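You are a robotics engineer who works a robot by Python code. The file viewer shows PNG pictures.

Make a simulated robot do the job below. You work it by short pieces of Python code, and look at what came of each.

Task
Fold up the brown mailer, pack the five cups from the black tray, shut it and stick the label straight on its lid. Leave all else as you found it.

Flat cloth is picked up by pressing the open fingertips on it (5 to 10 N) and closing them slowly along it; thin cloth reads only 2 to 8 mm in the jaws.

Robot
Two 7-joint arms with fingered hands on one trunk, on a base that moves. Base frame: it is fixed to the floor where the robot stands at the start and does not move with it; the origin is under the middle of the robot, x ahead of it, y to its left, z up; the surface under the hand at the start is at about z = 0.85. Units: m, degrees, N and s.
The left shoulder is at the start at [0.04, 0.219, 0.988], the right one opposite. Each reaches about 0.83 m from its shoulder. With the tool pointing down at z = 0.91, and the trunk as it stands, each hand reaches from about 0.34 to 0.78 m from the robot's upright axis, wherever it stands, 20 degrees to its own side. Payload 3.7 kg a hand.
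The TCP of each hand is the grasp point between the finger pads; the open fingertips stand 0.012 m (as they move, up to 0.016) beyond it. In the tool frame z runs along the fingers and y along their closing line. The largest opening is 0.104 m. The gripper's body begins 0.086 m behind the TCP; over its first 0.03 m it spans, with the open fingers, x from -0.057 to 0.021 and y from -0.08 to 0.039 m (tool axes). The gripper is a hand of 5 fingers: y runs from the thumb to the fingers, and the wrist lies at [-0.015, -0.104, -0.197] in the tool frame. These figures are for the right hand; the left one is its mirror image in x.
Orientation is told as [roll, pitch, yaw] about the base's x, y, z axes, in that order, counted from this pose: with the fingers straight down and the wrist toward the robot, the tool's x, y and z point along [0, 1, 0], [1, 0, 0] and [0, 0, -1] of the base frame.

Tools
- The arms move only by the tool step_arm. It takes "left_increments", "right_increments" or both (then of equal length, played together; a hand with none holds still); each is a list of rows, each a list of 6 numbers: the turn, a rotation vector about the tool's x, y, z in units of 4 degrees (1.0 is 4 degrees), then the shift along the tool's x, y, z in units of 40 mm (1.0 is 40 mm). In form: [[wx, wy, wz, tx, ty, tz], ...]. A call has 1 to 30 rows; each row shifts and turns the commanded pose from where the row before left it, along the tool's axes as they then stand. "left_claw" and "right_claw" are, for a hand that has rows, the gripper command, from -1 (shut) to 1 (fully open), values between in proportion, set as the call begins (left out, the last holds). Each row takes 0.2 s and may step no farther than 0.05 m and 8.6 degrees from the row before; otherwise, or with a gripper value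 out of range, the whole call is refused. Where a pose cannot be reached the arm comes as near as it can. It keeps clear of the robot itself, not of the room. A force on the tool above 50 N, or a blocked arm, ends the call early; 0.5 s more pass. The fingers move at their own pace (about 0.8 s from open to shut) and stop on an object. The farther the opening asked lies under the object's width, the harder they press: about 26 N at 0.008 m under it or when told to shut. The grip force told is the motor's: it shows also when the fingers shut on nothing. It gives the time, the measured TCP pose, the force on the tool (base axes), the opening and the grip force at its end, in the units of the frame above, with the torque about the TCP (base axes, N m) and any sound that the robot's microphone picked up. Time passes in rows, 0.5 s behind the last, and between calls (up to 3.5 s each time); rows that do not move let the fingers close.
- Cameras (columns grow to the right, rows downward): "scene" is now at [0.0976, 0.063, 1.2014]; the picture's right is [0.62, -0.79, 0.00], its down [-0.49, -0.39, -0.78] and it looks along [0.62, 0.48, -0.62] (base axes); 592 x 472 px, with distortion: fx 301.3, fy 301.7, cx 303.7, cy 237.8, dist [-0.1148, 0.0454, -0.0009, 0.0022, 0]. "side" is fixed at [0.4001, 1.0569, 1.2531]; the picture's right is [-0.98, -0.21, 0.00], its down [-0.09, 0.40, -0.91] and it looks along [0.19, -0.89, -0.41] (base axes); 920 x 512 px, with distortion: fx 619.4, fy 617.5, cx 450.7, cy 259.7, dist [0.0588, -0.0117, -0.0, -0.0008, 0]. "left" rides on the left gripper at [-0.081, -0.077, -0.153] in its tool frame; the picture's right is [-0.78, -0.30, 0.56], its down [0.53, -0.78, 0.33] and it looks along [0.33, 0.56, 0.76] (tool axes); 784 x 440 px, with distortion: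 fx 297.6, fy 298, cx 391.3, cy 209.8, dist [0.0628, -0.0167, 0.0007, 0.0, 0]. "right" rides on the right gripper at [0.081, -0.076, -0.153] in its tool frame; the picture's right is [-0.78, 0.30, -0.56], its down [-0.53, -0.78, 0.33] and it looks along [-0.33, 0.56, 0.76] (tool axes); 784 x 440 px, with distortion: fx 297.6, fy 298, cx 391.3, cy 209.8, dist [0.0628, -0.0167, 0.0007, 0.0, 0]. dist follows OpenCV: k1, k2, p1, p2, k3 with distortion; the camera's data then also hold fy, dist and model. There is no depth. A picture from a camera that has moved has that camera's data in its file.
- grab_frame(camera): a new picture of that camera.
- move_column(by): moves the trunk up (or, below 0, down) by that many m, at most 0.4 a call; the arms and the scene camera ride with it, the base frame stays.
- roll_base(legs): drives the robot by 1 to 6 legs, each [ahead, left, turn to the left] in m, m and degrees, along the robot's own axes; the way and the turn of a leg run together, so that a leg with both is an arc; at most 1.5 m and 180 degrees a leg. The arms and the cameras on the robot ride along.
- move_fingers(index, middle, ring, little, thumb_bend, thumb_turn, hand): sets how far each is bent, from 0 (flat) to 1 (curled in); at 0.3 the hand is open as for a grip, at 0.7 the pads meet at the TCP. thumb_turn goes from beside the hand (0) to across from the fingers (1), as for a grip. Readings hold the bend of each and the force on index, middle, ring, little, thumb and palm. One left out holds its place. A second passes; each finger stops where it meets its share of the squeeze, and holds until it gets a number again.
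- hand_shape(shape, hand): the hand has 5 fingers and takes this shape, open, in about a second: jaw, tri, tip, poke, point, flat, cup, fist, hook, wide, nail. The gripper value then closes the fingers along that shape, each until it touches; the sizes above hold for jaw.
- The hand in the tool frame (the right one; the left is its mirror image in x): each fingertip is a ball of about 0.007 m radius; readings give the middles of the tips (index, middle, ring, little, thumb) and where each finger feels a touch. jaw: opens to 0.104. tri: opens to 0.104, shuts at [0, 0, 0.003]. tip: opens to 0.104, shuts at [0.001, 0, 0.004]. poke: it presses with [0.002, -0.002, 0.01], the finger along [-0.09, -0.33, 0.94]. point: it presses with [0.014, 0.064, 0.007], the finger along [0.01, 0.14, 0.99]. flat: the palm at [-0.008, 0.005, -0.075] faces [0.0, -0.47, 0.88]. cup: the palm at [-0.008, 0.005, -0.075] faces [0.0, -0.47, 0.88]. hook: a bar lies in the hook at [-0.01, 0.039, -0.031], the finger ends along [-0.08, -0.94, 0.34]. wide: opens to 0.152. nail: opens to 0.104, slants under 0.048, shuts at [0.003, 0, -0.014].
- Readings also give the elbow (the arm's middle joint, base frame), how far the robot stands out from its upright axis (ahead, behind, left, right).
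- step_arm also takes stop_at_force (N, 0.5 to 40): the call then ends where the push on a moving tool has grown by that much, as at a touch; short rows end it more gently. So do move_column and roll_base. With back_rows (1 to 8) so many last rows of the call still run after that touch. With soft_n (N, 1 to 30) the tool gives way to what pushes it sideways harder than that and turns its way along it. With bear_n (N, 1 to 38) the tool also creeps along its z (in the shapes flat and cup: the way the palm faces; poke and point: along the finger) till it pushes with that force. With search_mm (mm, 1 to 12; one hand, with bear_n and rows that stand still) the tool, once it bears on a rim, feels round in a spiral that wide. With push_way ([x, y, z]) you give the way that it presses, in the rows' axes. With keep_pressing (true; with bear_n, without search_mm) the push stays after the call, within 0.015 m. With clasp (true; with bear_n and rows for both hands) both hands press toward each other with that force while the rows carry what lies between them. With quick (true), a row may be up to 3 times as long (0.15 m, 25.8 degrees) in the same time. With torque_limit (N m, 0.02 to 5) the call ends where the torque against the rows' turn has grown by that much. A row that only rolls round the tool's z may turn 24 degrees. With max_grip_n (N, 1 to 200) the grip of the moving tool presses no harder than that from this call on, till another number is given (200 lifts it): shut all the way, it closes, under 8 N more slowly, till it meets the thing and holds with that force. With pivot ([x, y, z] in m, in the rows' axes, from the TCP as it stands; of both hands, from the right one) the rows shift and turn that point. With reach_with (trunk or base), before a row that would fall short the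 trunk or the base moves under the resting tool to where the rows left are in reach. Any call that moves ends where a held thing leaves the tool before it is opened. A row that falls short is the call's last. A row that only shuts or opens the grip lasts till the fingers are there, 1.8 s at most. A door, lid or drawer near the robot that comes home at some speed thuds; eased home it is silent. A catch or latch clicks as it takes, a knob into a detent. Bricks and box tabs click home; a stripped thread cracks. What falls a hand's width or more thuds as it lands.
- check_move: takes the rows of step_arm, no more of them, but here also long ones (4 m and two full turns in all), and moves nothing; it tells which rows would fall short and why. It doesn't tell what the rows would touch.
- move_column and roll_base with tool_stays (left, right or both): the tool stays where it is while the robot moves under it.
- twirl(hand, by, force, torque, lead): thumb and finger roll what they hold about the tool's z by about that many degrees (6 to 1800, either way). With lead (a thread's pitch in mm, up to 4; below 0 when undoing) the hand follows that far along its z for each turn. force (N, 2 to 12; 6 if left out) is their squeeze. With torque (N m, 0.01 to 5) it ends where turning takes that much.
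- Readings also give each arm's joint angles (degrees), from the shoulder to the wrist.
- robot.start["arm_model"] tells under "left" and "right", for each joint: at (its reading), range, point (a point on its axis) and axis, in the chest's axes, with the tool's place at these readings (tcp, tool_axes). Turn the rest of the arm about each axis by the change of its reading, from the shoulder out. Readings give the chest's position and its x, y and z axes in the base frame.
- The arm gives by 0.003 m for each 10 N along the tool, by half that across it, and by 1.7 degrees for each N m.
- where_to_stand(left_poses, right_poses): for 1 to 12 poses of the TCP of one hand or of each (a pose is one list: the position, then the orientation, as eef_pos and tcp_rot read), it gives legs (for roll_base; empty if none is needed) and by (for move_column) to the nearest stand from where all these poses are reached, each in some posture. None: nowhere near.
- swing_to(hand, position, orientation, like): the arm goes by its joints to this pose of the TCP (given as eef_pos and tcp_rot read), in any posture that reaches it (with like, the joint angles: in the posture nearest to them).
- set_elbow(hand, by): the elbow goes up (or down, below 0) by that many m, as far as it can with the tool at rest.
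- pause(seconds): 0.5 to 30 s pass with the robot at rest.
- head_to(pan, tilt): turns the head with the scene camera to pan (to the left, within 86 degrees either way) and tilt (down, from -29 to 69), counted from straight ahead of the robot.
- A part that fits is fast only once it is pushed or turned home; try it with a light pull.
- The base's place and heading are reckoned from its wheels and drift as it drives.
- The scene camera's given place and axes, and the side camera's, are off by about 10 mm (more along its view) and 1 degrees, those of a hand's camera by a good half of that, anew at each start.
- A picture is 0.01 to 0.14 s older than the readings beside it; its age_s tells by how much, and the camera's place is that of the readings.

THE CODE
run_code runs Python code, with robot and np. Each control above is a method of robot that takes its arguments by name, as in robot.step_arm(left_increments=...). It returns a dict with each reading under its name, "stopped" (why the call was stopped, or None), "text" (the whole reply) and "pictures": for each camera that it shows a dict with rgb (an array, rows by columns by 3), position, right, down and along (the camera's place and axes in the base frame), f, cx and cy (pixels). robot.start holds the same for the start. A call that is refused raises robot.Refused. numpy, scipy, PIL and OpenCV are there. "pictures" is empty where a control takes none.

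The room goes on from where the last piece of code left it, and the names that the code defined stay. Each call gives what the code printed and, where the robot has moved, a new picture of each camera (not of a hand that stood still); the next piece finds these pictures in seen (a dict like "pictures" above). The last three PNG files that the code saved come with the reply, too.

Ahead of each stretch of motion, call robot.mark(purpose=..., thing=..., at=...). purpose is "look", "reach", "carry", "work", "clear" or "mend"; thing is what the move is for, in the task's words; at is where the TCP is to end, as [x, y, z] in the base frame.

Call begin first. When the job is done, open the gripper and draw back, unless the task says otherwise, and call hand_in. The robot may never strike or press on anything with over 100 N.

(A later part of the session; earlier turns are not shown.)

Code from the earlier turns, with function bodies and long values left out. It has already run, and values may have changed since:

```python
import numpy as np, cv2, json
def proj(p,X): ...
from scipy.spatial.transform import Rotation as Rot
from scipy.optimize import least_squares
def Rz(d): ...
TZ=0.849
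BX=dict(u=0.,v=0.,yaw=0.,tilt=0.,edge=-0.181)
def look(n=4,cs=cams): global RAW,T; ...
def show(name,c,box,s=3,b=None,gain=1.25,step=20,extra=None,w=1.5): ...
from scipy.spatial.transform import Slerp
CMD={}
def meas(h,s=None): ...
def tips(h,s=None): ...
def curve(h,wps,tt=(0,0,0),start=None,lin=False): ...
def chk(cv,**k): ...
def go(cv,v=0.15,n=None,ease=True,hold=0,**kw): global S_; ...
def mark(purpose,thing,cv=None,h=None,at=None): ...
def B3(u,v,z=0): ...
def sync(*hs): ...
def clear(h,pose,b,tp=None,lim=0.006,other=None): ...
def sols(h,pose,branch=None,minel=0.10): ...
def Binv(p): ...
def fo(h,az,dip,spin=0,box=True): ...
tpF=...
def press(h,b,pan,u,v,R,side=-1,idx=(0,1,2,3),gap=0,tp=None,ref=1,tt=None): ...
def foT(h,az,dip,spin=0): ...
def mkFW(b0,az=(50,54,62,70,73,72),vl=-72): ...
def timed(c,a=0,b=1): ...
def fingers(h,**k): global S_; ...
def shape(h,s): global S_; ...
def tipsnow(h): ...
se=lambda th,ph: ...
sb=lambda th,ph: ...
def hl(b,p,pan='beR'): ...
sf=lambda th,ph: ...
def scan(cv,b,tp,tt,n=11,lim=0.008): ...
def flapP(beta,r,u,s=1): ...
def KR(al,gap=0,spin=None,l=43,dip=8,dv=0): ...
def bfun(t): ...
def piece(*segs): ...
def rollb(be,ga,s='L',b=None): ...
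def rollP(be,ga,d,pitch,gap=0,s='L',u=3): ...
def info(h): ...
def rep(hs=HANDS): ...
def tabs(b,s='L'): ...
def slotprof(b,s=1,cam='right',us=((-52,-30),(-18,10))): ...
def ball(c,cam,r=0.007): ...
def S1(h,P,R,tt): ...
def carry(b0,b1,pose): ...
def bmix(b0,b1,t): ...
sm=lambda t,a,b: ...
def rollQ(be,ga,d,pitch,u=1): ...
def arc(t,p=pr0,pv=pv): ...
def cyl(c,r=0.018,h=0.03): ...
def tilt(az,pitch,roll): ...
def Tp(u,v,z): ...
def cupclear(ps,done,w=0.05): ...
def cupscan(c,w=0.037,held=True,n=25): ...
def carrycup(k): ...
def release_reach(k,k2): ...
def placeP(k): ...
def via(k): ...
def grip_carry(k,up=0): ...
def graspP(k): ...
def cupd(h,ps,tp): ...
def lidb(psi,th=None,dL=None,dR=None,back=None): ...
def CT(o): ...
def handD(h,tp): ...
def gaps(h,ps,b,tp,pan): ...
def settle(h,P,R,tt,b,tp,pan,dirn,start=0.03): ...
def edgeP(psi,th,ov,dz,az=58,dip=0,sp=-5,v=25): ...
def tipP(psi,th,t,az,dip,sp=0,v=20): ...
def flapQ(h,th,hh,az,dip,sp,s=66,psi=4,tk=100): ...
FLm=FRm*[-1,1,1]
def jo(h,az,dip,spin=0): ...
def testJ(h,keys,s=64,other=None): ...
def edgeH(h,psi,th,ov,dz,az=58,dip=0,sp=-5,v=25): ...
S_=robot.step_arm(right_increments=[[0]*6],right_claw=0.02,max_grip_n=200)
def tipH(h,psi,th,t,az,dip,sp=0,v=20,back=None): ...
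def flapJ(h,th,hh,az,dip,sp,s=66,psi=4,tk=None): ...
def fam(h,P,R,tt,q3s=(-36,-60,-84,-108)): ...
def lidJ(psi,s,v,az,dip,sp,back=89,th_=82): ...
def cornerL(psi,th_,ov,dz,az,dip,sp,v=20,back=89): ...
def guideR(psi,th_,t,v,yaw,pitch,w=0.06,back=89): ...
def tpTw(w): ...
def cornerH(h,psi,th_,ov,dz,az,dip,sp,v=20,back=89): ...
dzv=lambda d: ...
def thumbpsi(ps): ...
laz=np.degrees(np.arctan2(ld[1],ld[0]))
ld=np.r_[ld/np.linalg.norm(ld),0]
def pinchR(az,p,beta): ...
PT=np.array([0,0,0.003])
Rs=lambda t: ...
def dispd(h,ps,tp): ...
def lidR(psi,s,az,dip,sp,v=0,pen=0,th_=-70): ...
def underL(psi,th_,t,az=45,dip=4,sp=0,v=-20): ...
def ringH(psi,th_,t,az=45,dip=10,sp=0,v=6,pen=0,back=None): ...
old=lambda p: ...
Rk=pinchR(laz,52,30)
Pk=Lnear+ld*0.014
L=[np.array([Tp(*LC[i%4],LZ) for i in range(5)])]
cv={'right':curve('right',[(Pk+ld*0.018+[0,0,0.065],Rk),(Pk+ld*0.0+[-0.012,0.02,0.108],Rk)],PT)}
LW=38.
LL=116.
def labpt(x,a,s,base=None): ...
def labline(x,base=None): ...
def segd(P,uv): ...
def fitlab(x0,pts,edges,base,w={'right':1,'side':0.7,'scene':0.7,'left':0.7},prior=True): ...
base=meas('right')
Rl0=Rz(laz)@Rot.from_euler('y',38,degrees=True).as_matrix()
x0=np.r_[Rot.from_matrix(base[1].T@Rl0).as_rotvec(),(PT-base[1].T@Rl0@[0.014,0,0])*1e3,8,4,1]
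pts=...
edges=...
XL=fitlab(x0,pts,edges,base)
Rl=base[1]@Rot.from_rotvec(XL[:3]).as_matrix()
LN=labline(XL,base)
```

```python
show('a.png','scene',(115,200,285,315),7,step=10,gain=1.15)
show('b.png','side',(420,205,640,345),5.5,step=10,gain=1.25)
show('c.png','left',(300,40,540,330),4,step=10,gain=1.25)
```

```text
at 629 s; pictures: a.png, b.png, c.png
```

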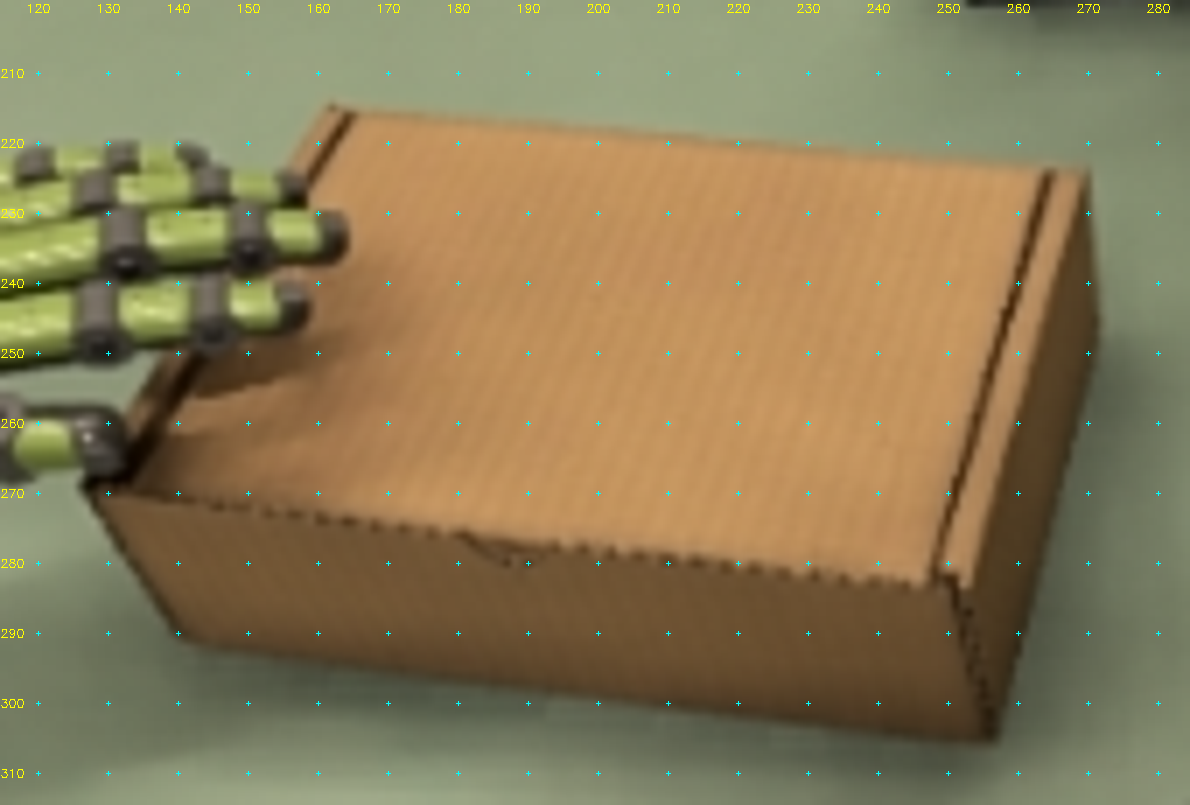

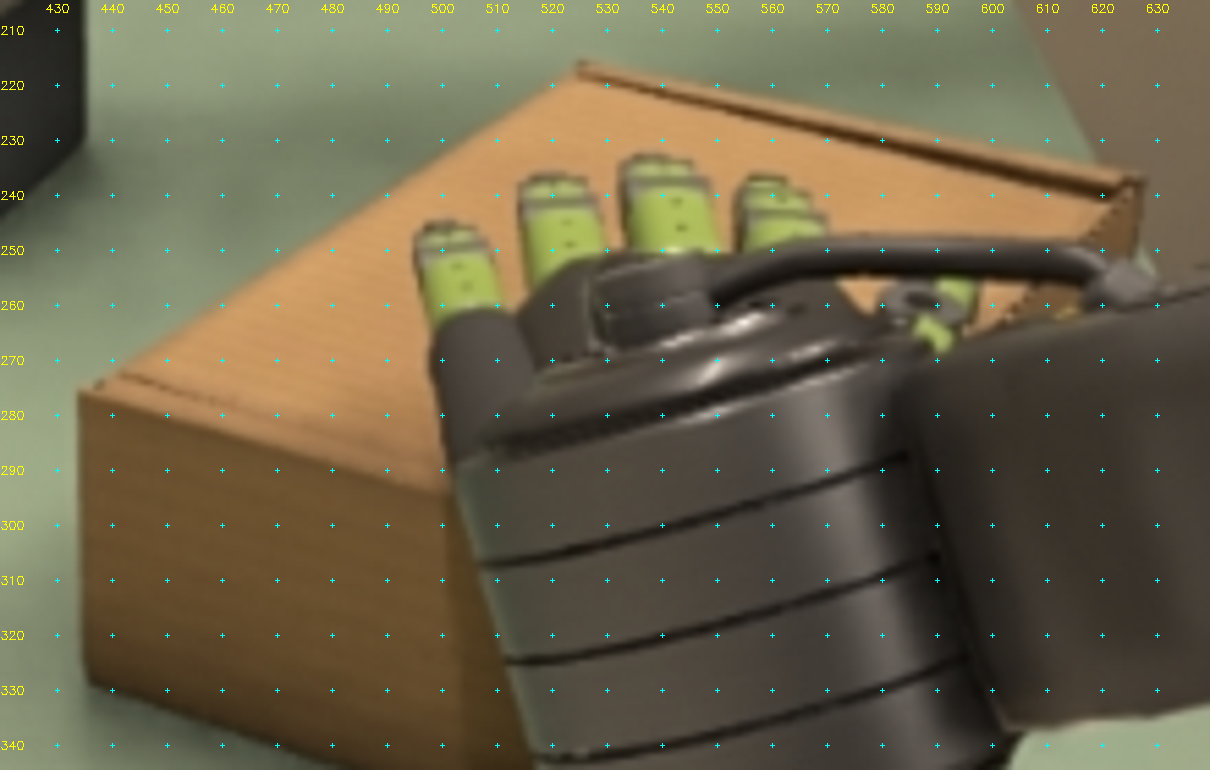

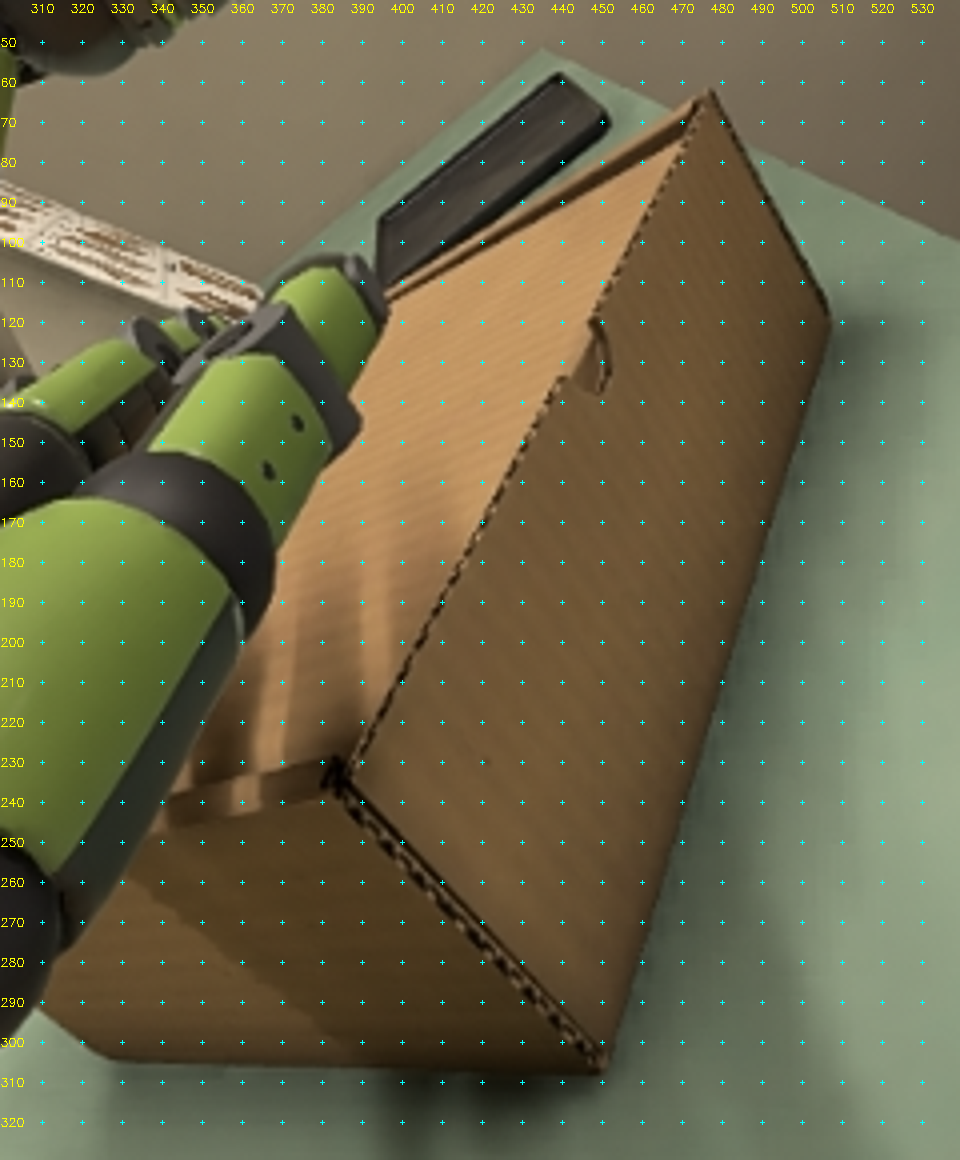

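```python
OB={'scene':[((1,1,1),(162,214.3)),((1,-1,1),(270,223.7)),((-1,-1,1),(253.3,283.5)),((-1,-1,0),(257,305.7)),((-1,1,0),(140,290.7)),((-1,1,1),(126,268.7)),((1,-1,0),(271.8,247))],
'side':[((1,1,1),(433.7,275.7)),((1,1,0),(435.5,328.5)),((1,-1,1),(525,215.6)),((-1,-1,1),(627.5,237))],
'left':[((-1,-1,1),(477,61.5)),((-1,-1,0),(507.3,118)),((-1,1,0),(450.5,308)),((-1,1,1),(383,238)),((1,1,0),(327.5,304))]}
def fb(cs,size=False):
    def f(x):
        a,bb,h=(x[3:6] if size else (79,122.2,76.5))
        return np.concatenate([proj(T[c],Rz(x[2])@np.array([k[0]*a,k[1]*bb,k[2]*h])*1e-3+[x[0]*1e-3,x[1]*1e-3,TZ])[0]-uv for c in cs for k,uv in OB[c]])
    r=least_squares(f,[-15,-31,-28.8]+([79,122,76] if size else [])); print(cs,np.round(r.x,1),np.round(np.sqrt((r.fun**2).mean()),2)); return r.x
for c in OB: fb([c])
fb(['scene'],True); fb(list(OB),True); x=fb(['scene','side'])
```

```text
['scene'] [-15.8 -31.7 -29.3] 0.78
['side'] [-17.9 -28.5 -29.1] 0.8
['left'] [-16.7 -33.2 -28.7] 1.31
['scene'] [-13.3 -31.2 -29.4  78.2 123.8  71.8] 0.21
['scene', 'side', 'left'] [-17.2 -32.5 -29.   78.2 121.6  74.5] 0.82
['scene', 'side'] [-17.3 -31.1 -29.2] 0.97
at 629 s; pictures: none, as the robot has not moved
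```

```python
BX.update(u=-0.017,v=-0.0315,yaw=-29.2,lid=88.3,back=93,front=87,tuck=88); sync('left','right')
tpP=np.array(S_['right_fingertips']); RLab=Rot.from_rotvec(XL[:3]).as_matrix(); OLab=XL[3:6]*1e-3
UF,VL=56.,-17.
def layR(angs,dz=0,du=0,dv=0,dyaw=0):
    "hand pose for strip pitches angs (deg), the far edge at its place"
    a=np.radians(angs); o=B3(UF+du-29*np.cos(a).sum(),VL+dv,76.3+dz+29*np.sin(a).sum())
    R=Rz(BX['yaw']+dyaw)@Rot.from_euler('y',a[0]).as_matrix()@RLab.T
    return o-R@OLab,R
LAY=[(30,43.6,49.6,51.2),(30,37,38,38),(29,28,24,21),(28,22,10,4),(28,20,3,0)]
for a in LAY:
    ps=layR(a); so=sols('right',ps,False,minel=0.02)
    print(a,np.round(Binv(ps[0]+ps[1]@PT)),clear('right',ps,BX,tpP,lim=0.02,other=('left',meas('left'),tpF['left'])),round(so[0][0]),np.round(so[0][1]).tolist(),np.round((so[0][2]-[0,0,TZ])*1e3),'wrist',np.round((ps[0]+ps[1]@[-0.015,-0.104,-0.197]-[0,0,TZ])*1e3))
psR=layR(LAY[-1])
for az,dip,sp,u,v in [(62,14,2,36,-14),(75,16,2,33,-20),(85,18,0,30,-25),(80,25,0,32,-22),(90,22,0,28,-25)]:
    R=fo('left',-az,dip,sp); P=settle('left',B3(u,v,84),R,FLm,BX,tpF['left'],'lid',[0,0,-1]); ps=(P-R@FLm,R); so=sols('left',ps,True,minel=0.05)
    print(az,dip,np.round(Binv(ps[0]+tpF['left']@R.T)).astype(int).tolist(),{k:a for k,a in clear('left',ps,BX,tpF['left'],lim=0.02,other=('right',psR,tpP)).items() if 'hand' in k},round(so[0][0]) if so else None,np.round(so[0][1]).tolist() if so else None)
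```

```text
(30, 43.6, 49.6, 51.2) [-15. -15. 148.] {} 30 [32.0, 7.0, -60.0, 109.0, -60.0, -84.0, 91.0] [-357. -264.   36.] wrist [-262.  -11.  149.]
(30, 37, 38, 38) [-26. -15. 136.] {} 28 [29.0, 5.0, -60.0, 108.0, -64.0, -83.0, 91.0] [-371. -258.   27.] wrist [-271.   -5.  138.]
(29, 28, 24, 21) [-36. -15. 119.] {} 28 [30.0, 8.0, -66.0, 107.0, -64.0, -87.0, 96.0] [-364. -268.   32.] wrist [-280.   -0.  117.]
(28, 22, 10, 4) [-42. -15. 101.] {'thb/front': 12, 'thbT/front': 14, 'thb/lid': 12, 'thbT/lid': 12, 'thb/tuck': 15, 'thbT/tuck': 15} 30 [27.0, 7.0, -66.0, 104.0, -68.0, -85.0, 99.0] [-378. -266.   23.] wrist [-285.    2.   95.]
(28, 20, 3, 0) [-42. -15.  94.] {'ring/front': 18, 'ringT/front': 18, 'lit/front': 16, 'litT/front': 16, 'thb/front': 6, 'thbT/front': 9, 'idxT/lid': 19, 'midT/lid': 16, 'lit/lid': 18, 'litT/lid': 18, 'thb/lid': 5, 'thbT/lid': 5, 'lit/tuck': 18, 'litT/tuck': 18, 'thb/tuck': 9, 'thbT/tuck': 9} 30 [27.0, 7.0, -66.0, 103.0, -69.0, -84.0, 100.0] [-382. -266.   21.] wrist [-286.    3.   88.]
62 14 [[10, -15, 84], [35, -12, 85], [50, 7, 83], [57, 40, 86], [-36, 12, 89]] {'idx/hand': 17, 'idxT/hand': 20, 'thb/hand': 17, 'thbT/hand': -2} 46 [77.0, 24.0, -96.0, 48.0, -24.0, 63.0, 87.0]
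75 16 [[8, -15, 84], [33, -18, 85], [51, -2, 83], [66, 28, 87], [-31, 21, 91]] {'idxT/hand': 20, 'thbT/hand': 7} None None
85 18 [[6, -15, 83], [30, -23, 84], [51, -11, 83], [71, 16, 88], [-26, 27, 90]] {'idxT/hand': 20, 'thbT/hand': 15} None None
80 25 [[7, -14, 83], [32, -20, 83], [52, -7, 84], [69, 22, 92], [-28, 24, 96]] {'thbT/hand': 10} None None
90 22 [[5, -13, 83], [28, -23, 83], [51, -13, 83], [72, 12, 90], [-23, 31, 93]] {'idxT/hand': 19, 'thbT/hand': 19} None None
at 629 s; pictures: none, as the robot has not moved
```

```python
res=[]
for az in (50,56,62,68):
  for dip in (14,24,34,44):
    for sp in (0,10,20):
      for (u,v) in ((42,-8),(42,2),(34,2)):
        R=fo('left',-az,dip,sp); P=settle('left',B3(u,v,84),R,FLm,BX,tpF['left'],'lid',[0,0,-1]); ps=(P-R@FLm,R)
        tp=Binv(ps[0]+tpF['left']@R.T); low=[i for i in range(4) if tp[i,2]<tp[:4,2].min()+3.5]
        on=[i for i in low if 0<tp[i,0]<53 and -52<tp[i,1]<17]
        if not on: continue
        cl=clear('left',ps,BX,tpF['left'],lim=0.04,other=('right',psR,tpP)); d=min([a for k,a in cl.items() if 'hand' in k]+[40])
        res.append((d,az,dip,sp,u,v,low,on,ps,tp))
res.sort(key=lambda r:-r[0])
for r in res[:16]:
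    so=sols('left',r[8],None,minel=0.05); print(r[:8],np.round(r[9]).astype(int).tolist(),round(so[0][0]) if so else None,np.round(so[0][1]).tolist() if so else None)
psH=layR(LAY[0],dz=10)
cR=curve('right',[((CMD['right'][0]+psH[0])/2+[0,0,0.02],Slerp([0,1],Rot.from_matrix([CMD['right'][1],psH[1]]))(0.5).as_matrix()),psH]+[layR(a) for a in LAY])
chk({'right':cR},v=0.12)
```

```text
(23, 68, 14, 0, 42, 2, [0, 1, 2], [0, 1]) [[16, 4, 83], [41, 4, 85], [58, 21, 84], [69, 54, 87], [-27, 36, 87]] None None
(21, 68, 14, 0, 34, 2, [0, 1, 2], [0, 1]) [[8, 4, 83], [33, 4, 85], [50, 21, 83], [61, 54, 86], [-35, 36, 87]] 19 [82.0, 10.0, -126.0, 21.0, 8.0, 81.0, 71.0]
(21, 68, 24, 0, 42, 2, [0, 1, 2], [0, 1]) [[16, 4, 83], [42, 4, 83], [58, 21, 84], [69, 53, 91], [-26, 35, 95]] 26 [86.0, 12.0, -120.0, 28.0, -8.0, 76.0, 79.0]
(19, 68, 24, 0, 34, 2, [0, 1, 2], [0, 1]) [[8, 4, 83], [34, 4, 83], [50, 21, 83], [61, 53, 91], [-34, 35, 95]] 32 [86.0, 16.0, -114.0, 34.0, -15.0, 73.0, 81.0]
(18, 68, 34, 0, 42, 2, [0, 1, 2], [0, 1]) [[16, 4, 85], [42, 4, 83], [59, 21, 85], [70, 51, 97], [-25, 32, 104]] 34 [89.0, 14.0, -108.0, 36.0, -31.0, 73.0, 91.0]
(17, 68, 24, 10, 42, 2, [1, 2], [1]) [[16, 3, 90], [42, 4, 87], [57, 22, 84], [66, 55, 88], [-26, 31, 107]] 26 [87.0, 12.0, -120.0, 28.0, -9.0, 78.0, 89.0]
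(17, 68, 44, 0, 42, 2, [0, 1], [0, 1]) [[16, 4, 86], [42, 3, 83], [59, 20, 87], [71, 48, 103], [-23, 27, 113]] 37 [89.0, 14.0, -96.0, 39.0, 127.0, -77.0, -78.0]
(16, 62, 14, 0, 42, 2, [0, 1, 2], [0, 1]) [[16, 2, 83], [41, 4, 85], [56, 23, 84], [63, 56, 87], [-30, 29, 87]] 38 [81.0, 20.0, -108.0, 40.0, -10.0, 66.0, 79.0]
(16, 68, 34, 0, 34, 2, [0, 1, 2], [0, 1]) [[8, 4, 84], [34, 4, 83], [51, 21, 85], [62, 51, 97], [-33, 32, 104]] 39 [90.0, 17.0, -108.0, 41.0, -32.0, 71.0, 92.0]
(16, 68, 34, 10, 42, 2, [1, 2], [1]) [[17, 2, 89], [42, 4, 85], [57, 23, 84], [67, 54, 92], [-24, 27, 113]] 34 [89.0, 14.0, -108.0, 36.0, -31.0, 76.0, 101.0]
(16, 68, 44, 20, 42, 2, [1, 2], [1]) [[19, -2, 94], [42, 3, 85], [55, 24, 83], [63, 55, 94], [-19, 16, 128]] 36 [93.0, 13.0, -108.0, 39.0, -40.0, 78.0, 119.0]
(15, 68, 24, 10, 34, 2, [1, 2], [1]) [[8, 3, 90], [34, 4, 86], [49, 22, 83], [58, 55, 87], [-34, 31, 107]] 32 [87.0, 16.0, -114.0, 34.0, -15.0, 76.0, 91.0]
(15, 68, 44, 10, 42, 2, [1, 2], [1]) [[17, 1, 89], [42, 3, 83], [57, 22, 84], [68, 52, 97], [-22, 21, 119]] 37 [91.0, 14.0, -102.0, 39.0, -47.0, 77.0, 111.0]
(14, 62, 14, 0, 34, 2, [0, 1, 2], [0, 1]) [[8, 2, 83], [33, 4, 85], [48, 23, 83], [55, 56, 86], [-38, 29, 87]] 42 [79.0, 23.0, -102.0, 44.0, -17.0, 65.0, 81.0]
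(14, 68, 14, 0, 42, -8, [0, 1, 2], [0, 1]) [[16, -6, 83], [41, -6, 85], [58, 11, 84], [69, 44, 87], [-27, 26, 87]] 16 [81.0, 8.0, -126.0, 18.0, 8.0, 82.0, 72.0]
(14, 68, 44, 0, 34, 2, [0, 1], [0, 1]) [[8, 4, 86], [34, 3, 83], [51, 20, 87], [63, 48, 102], [-31, 27, 113]] 39 [90.0, 16.0, -96.0, 44.0, -54.0, 75.0, 104.0]
rows 14 every row is in reach
right fingertips at the last pose, as now bent (base frame): [[0.409, 0.317, 0.95], [0.409, 0.299, 0.948], [0.343, 0.278, 0.959], [0.337, 0.268, 0.956], [0.403, 0.312, 0.939]]
at 629 s; pictures: scene, side
```

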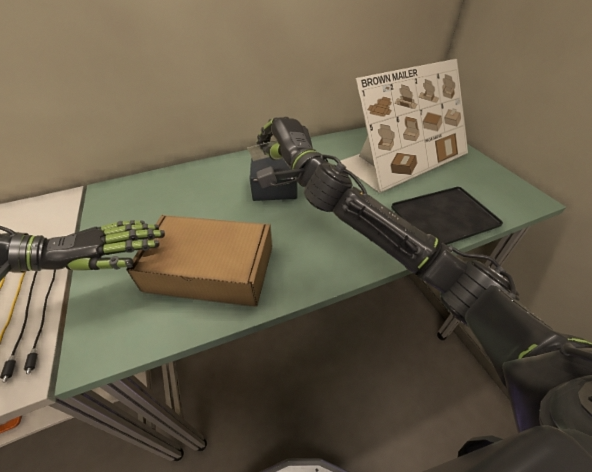

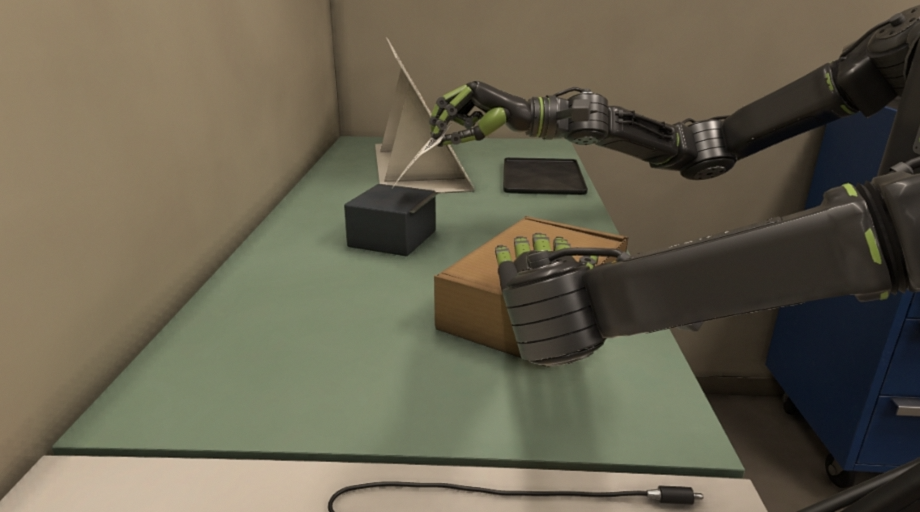

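```python
cR=curve('right',[((CMD['right'][0]+psH[0])/2+[0,0,0.012],Slerp([0,1],Rot.from_matrix([CMD['right'][1],psH[1]]))(0.5).as_matrix()),psH])
RPr=fo('left',-64,18,0)
cL=curve('left',[(B3(30,62,112),RPr)],FLm)
cv={'right':cR,'left':cL}
for t in np.linspace(0,1,8):
    ps=cR[0](t); print(np.round(Binv(labpt(XL,LL,LW,ps))),np.round(Binv(labpt(XL,LL,-LW,ps))),clear('right',ps,BX,tpP,lim=0.02,other=('left',cL[0](t),tpF['left'])))
mark('carry','label',cv,'right')
go(cv,v=0.11,hold=1); info('right')
look(8); base=meas('right'); LN=labline(XL,base)
TGT=[np.array([B3(u,v,76.3) for u,v in[(UF,VL+38),(UF,VL-38),(UF-116,VL-38),(UF-116,VL+38),(UF,VL+38)]])]
show('a.png','right',(230,180,560,440),3.6,step=20,gain=1.2,extra=LN+TGT)
show('b.png','side',(430,130,660,320),5,step=10,gain=1.0,extra=LN+TGT)
show('c.png','scene',(115,170,305,315),6,step=10,gain=1.0,extra=LN+TGT)
```

```text
[268. -43. 105.] [ 292. -114.  117.] {}
[237. -33. 106.] [ 258. -105.  117.] {}
[207. -24. 107.] [224. -97. 116.] {}
[176. -14. 108.] [191. -89. 115.] {}
[146.  -5. 108.] [157. -80. 113.] {}
[116.   4. 103.] [123. -72. 107.] {}
[86. 12. 96.] [ 90. -63.  97.] {}
[56. 21. 86.] [ 56. -55.  86.] {}
t 631.8 stopped: None {}
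  left tcp [ 36.1 102.4  51.6] err [ 1.8  1.4 -2.4] 0.1deg F [-0.8  0.1 -0.2] ff [0.0, 0.0, 0.0, 0.0, 0.0, 0.0] open 0.0001 q [84, 13, -122, 15, 0, 86, 76] elb z 0.26
  right tcp [-36.  -37.6 159.4] err [ 4.  -0.2  0.1] 0.2deg F [-0.3 -0.5  0.8] ff [2.5, 2.0, 0.1, 0.0, 3.6, 0.0] open 0.0011 q [29, 4, -55, 110, -62, -79, 86] elb z 0.03
[[0.0081, 0.0047, 0.0043], [-0.0095, 0.0088, 0.0018], [-0.0251, -0.0043, -0.0655], [-0.0363, -0.005, -0.0708], [-0.0016, -0.006, 0.0025]] [0.7, 0.7, 1.0, 1.0, 0.7, 1.0] grip 7.5
[[-10.0, -7.0, 165.0], [-4.0, -24.0, 161.0], [-59.0, -66.0, 174.0], [-60.0, -78.0, 171.0], [-15.0, -14.0, 153.0]] [[0.0074, -0.0007, 0.0028], [-0.0104, 0.0022, 0.0017], None, None, [-0.0004, 0.0003, 0.0034]] {}
at 632 s; pictures: scene, right, left, side, a.png, b.png, c.png
```

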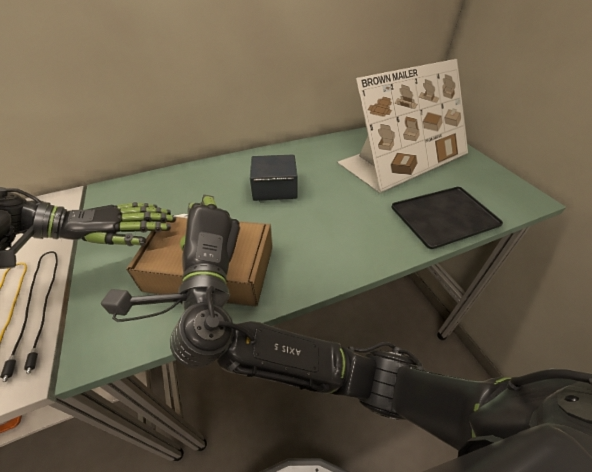

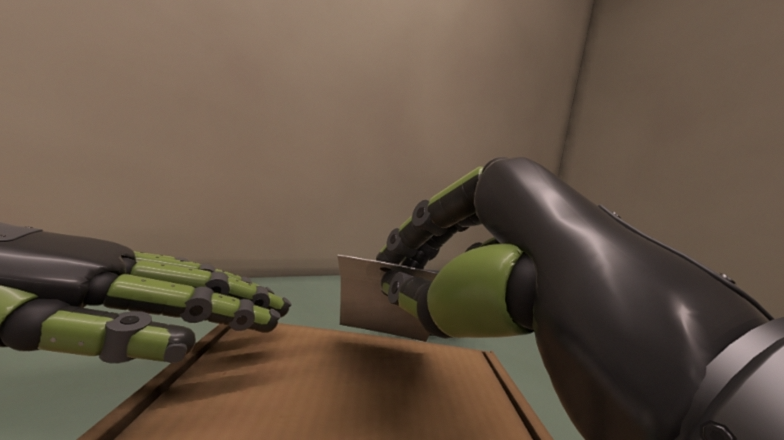

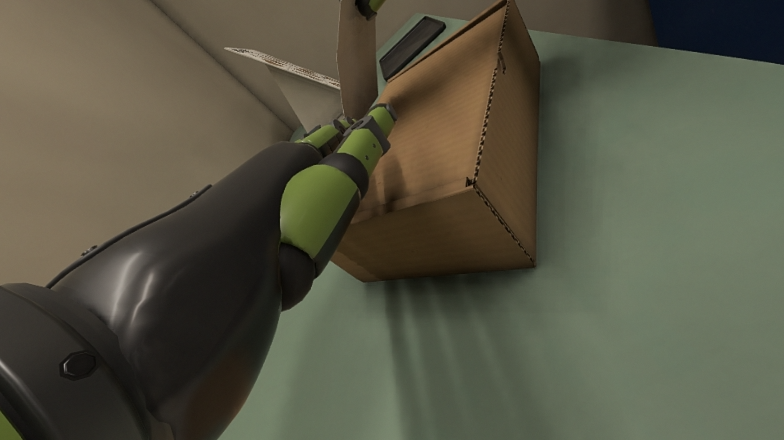

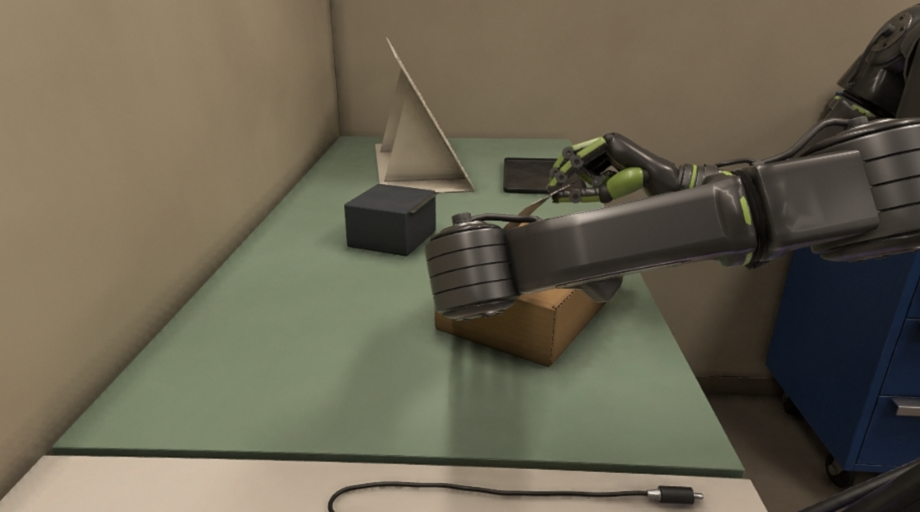

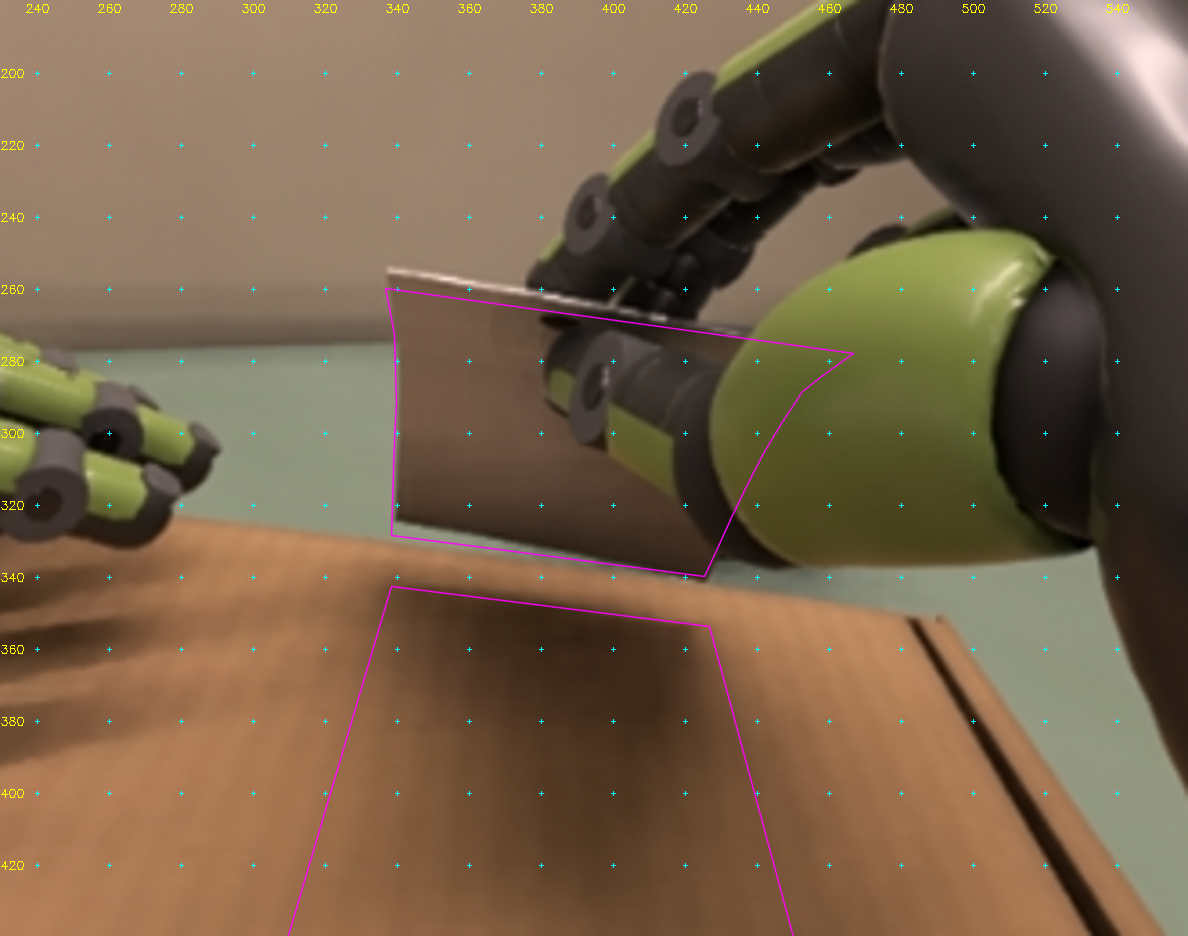

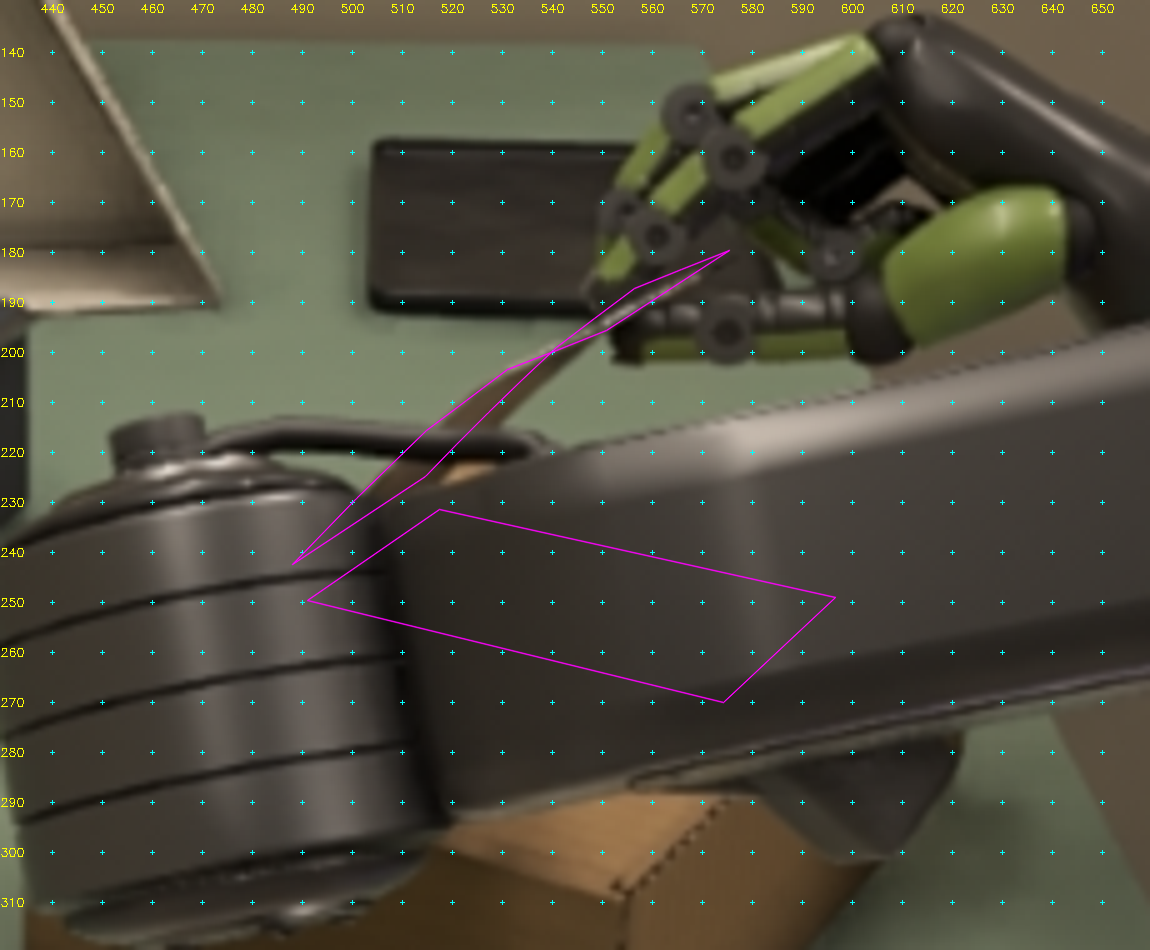

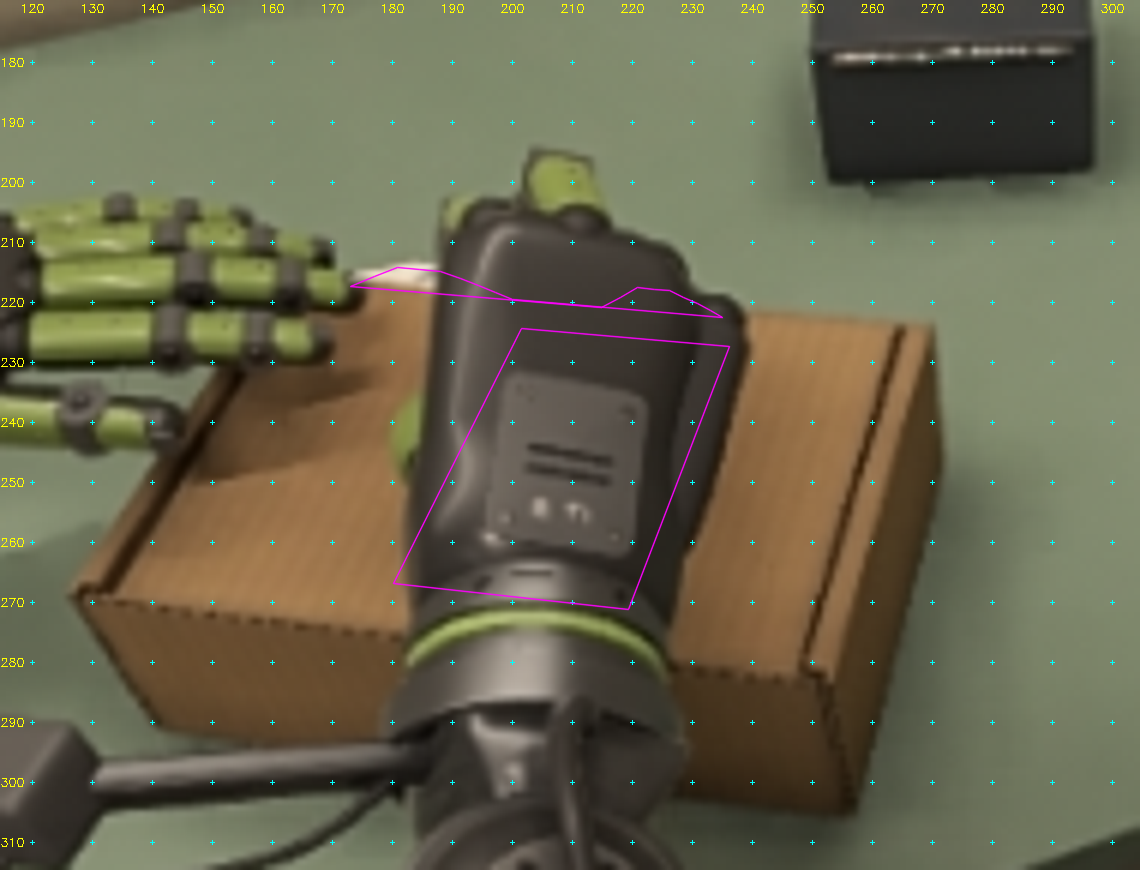

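```python
S_=robot.pause(seconds=0.5); rep(); look(8); base=meas('right'); LN=labline(XL,base)
show('a.png','right',(320,240,520,380),6,step=10,gain=1.3)
show('b.png','left',(310,0,420,140),8,step=10,gain=1.3)
show('c.png','left',(300,0,560,300),3.6,step=20,gain=1.3,extra=LN+TGT,b=BX)
```

```text
t 632.3 stopped: None {}
  left tcp [ 36.1 102.4  51.7] err [ 1.8  1.4 -2.3] 0.1deg F [-0.  -0.7 -0.1] ff [0.1, 0.0, 0.1, 0.0, 0.0, 0.0] open 0.0001 q [84, 13, -122, 15, 0, 86, 76] elb z 0.26
  right tcp [-36.1 -37.6 159.3] err [ 3.9 -0.2  0. ] 0.2deg F [-0.3 -0.5  0.4] ff [2.5, 2.0, 0.1, 0.1, 3.5, 0.0] open 0.0011 q [29, 4, -55, 110, -62, -79, 86] elb z 0.03
at 632 s; pictures: scene, side, a.png, b.png, c.png
```

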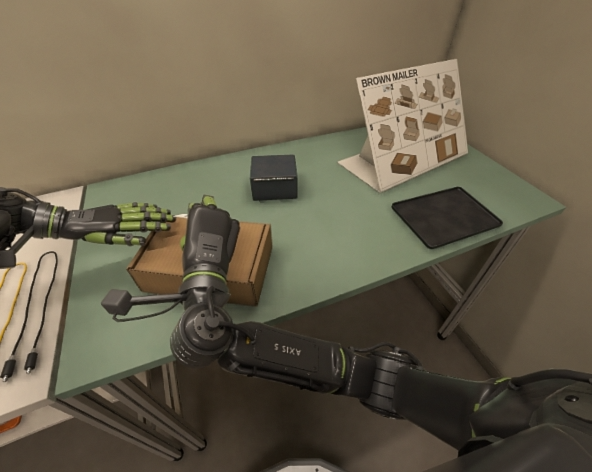

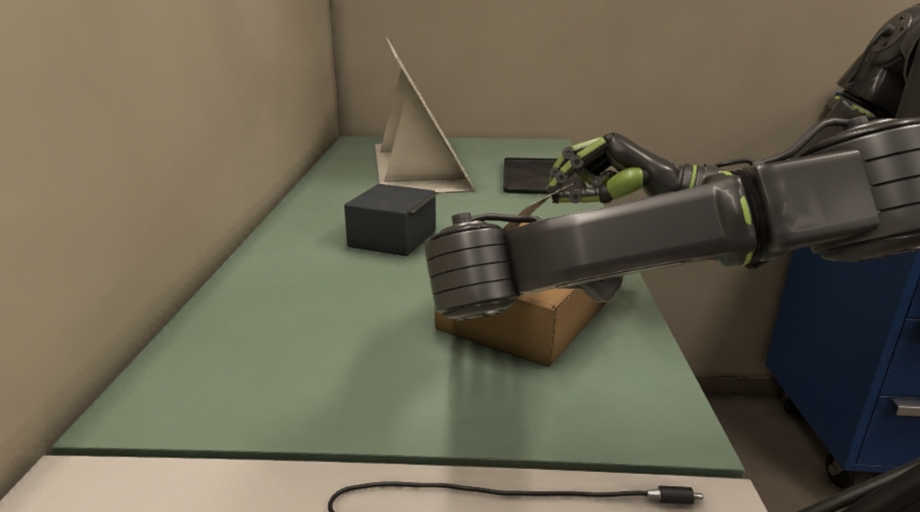

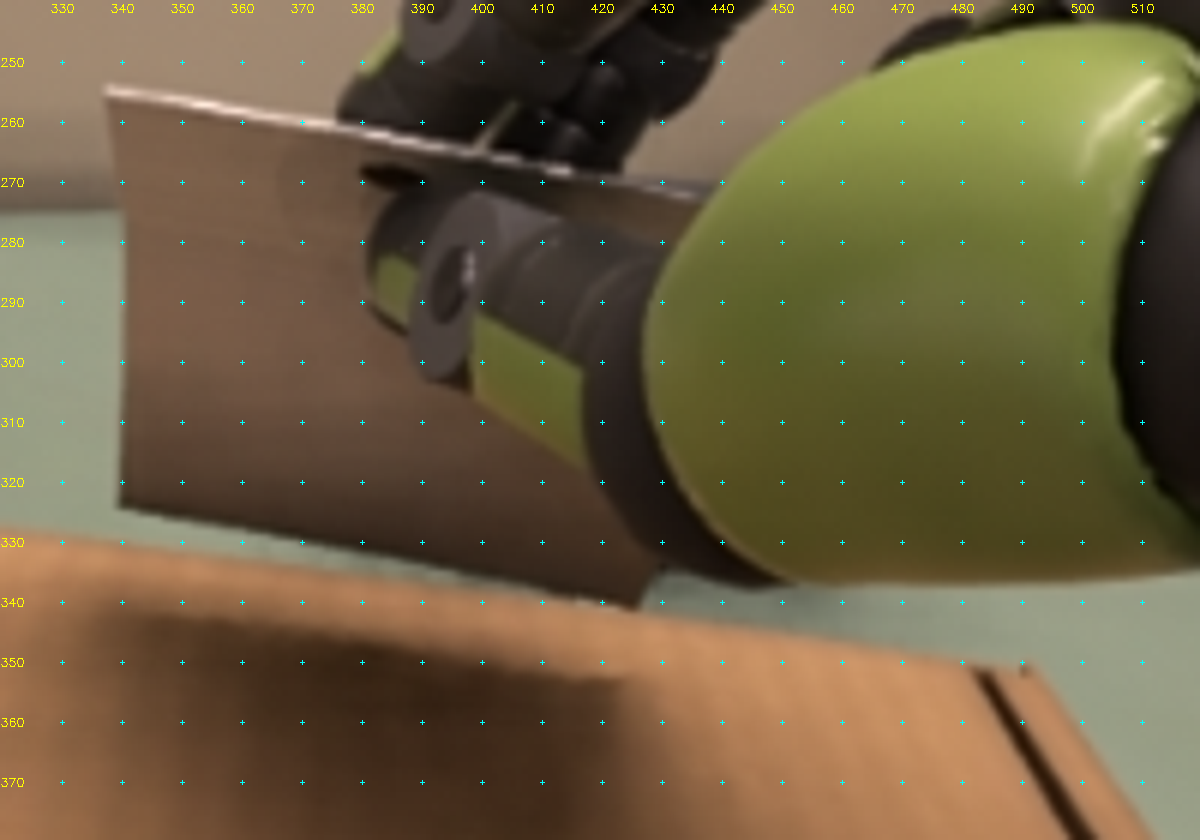

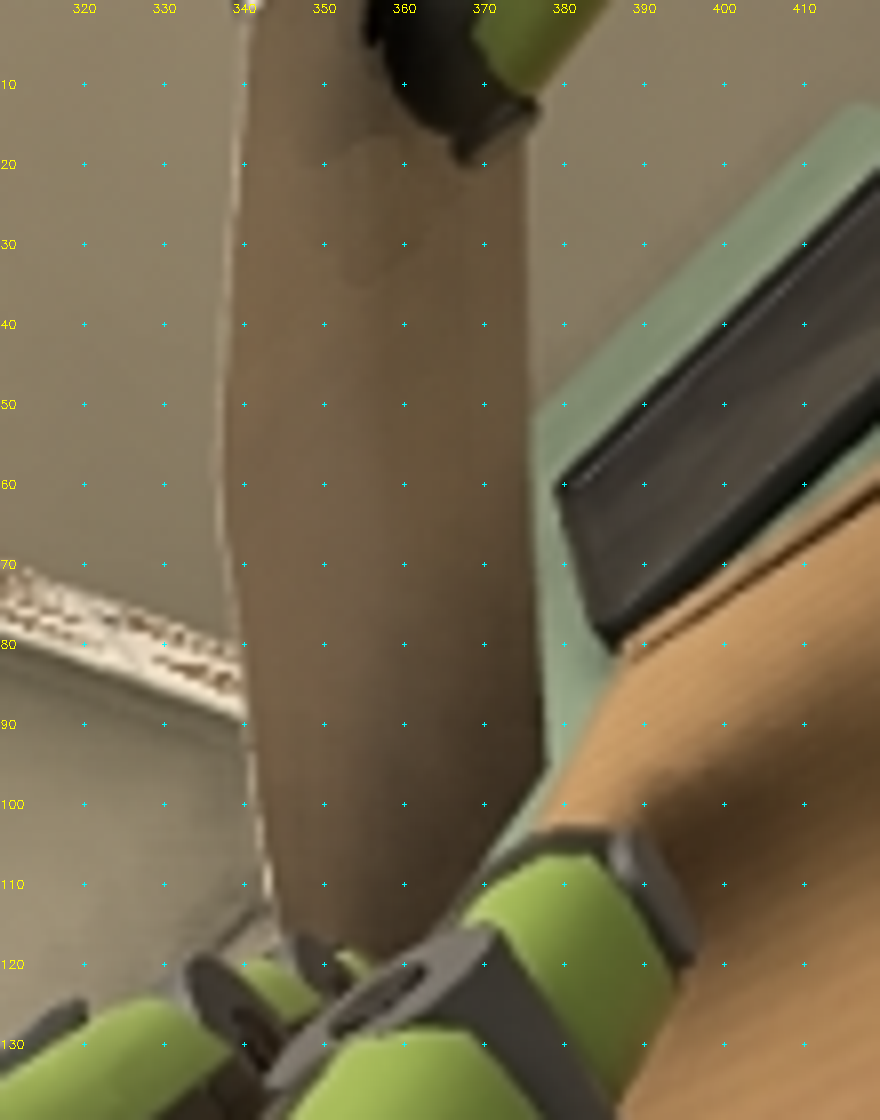

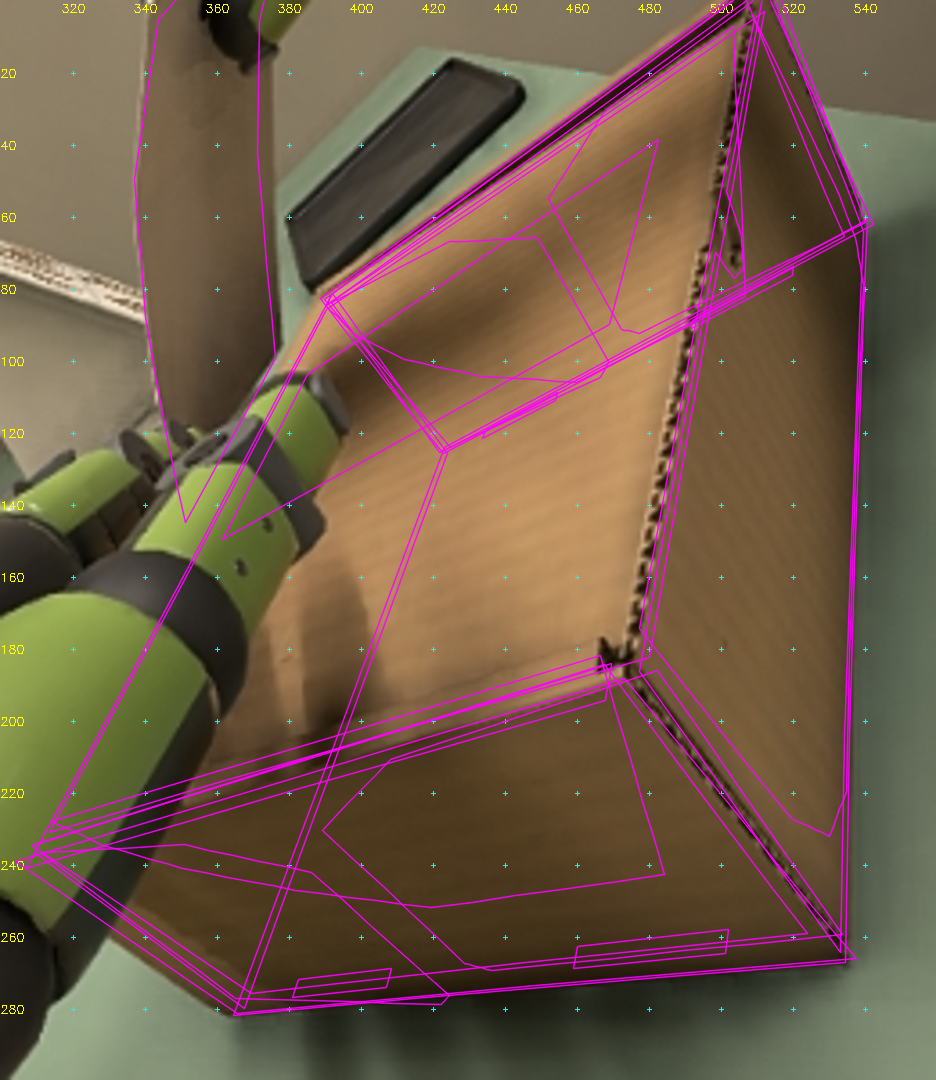

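```python
base=CMD['right']
pts=[('right',0,LW,(337.2,254.2)),('right',LL,LW,(339.4,324)),('right',LL,-LW,(426,341.5)),('left',LL,-LW,(378.2,95.3))]
edges=[('right','N',(400,265.3)),('right','N',(434,272)),('right','L',(340.3,278)),('right','L',(340.5,298)),('right','F',(390,334)),
('left','L',(340.2,8)),('left','L',(337,55)),('left','L',(340.3,90)),('left','L',(343,110)),('left','R',(375.6,20)),('left','R',(375.7,50)),('left','R',(377,75)),('left','F',(367.5,111)),('side','L',(531,203.5)),('side','R',(529,211))]
XL2=fitlab(XL,pts,edges,base)
Rl=Rz(-BX['yaw'])@base[1]@Rot.from_rotvec(XL2[:3]).as_matrix(); print('ypr in box',Rot.from_matrix(Rl).as_euler('ZYX',degrees=True),'cross',Rl[:,1],'skew',np.degrees(np.arctan2(Rl[1,1],Rl[0,1]))-90)
print([np.round(Binv(labpt(XL2,a,s,base)),1).tolist() for a in (0,LL) for s in(LW,-LW)])
tpw=base[0]+np.array(S_['right_fingertips'])@base[1].T; print('tips in label',np.round((tpw-labpt(XL2,0,0,base))@(base[1]@Rot.from_rotvec(XL2[:3]).as_matrix())*1e3,1).tolist())
LN=labline(XL2,base)
show('a.png','right',(220,240,560,440),3.5,step=20,gain=1.3,extra=LN+TGT,b=BX)
show('b.png','left',(310,0,420,140),6,step=10,gain=1.3,extra=LN)
```

```text
[ -1.105  -1.529  -1.689   7.357   0.503 -11.269  11.308   5.208   2.764] [ 0.  -0.4 -0.3  0.2  0.7 -0.6  0.1  0.4 -0.3 -0.1 -0.1  0.2  0.2  0.
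 -0.1  0.1 -0.1  0.   0.2  0.3 -0.6  0.2 -1.2  0.   0.4]
ypr in box [-0.56170959 31.45903238  2.82158418] cross [0.03548092 0.99848781 0.04199047] skew -2.035129365013887
[[-26.2, 22.4, 169.5], [-28.9, -53.5, 166.3], [57.6, 22.7, 90.7], [54.9, -53.1, 87.5]]
tips in label [[13.7, 7.5, 4.1], [20.2, -9.5, 4.9], [-32.6, -53.4, -10.1], [-32.0, -65.5, -12.8], [15.7, -0.0, -8.2]]
at 632 s; pictures: a.png, b.png
```

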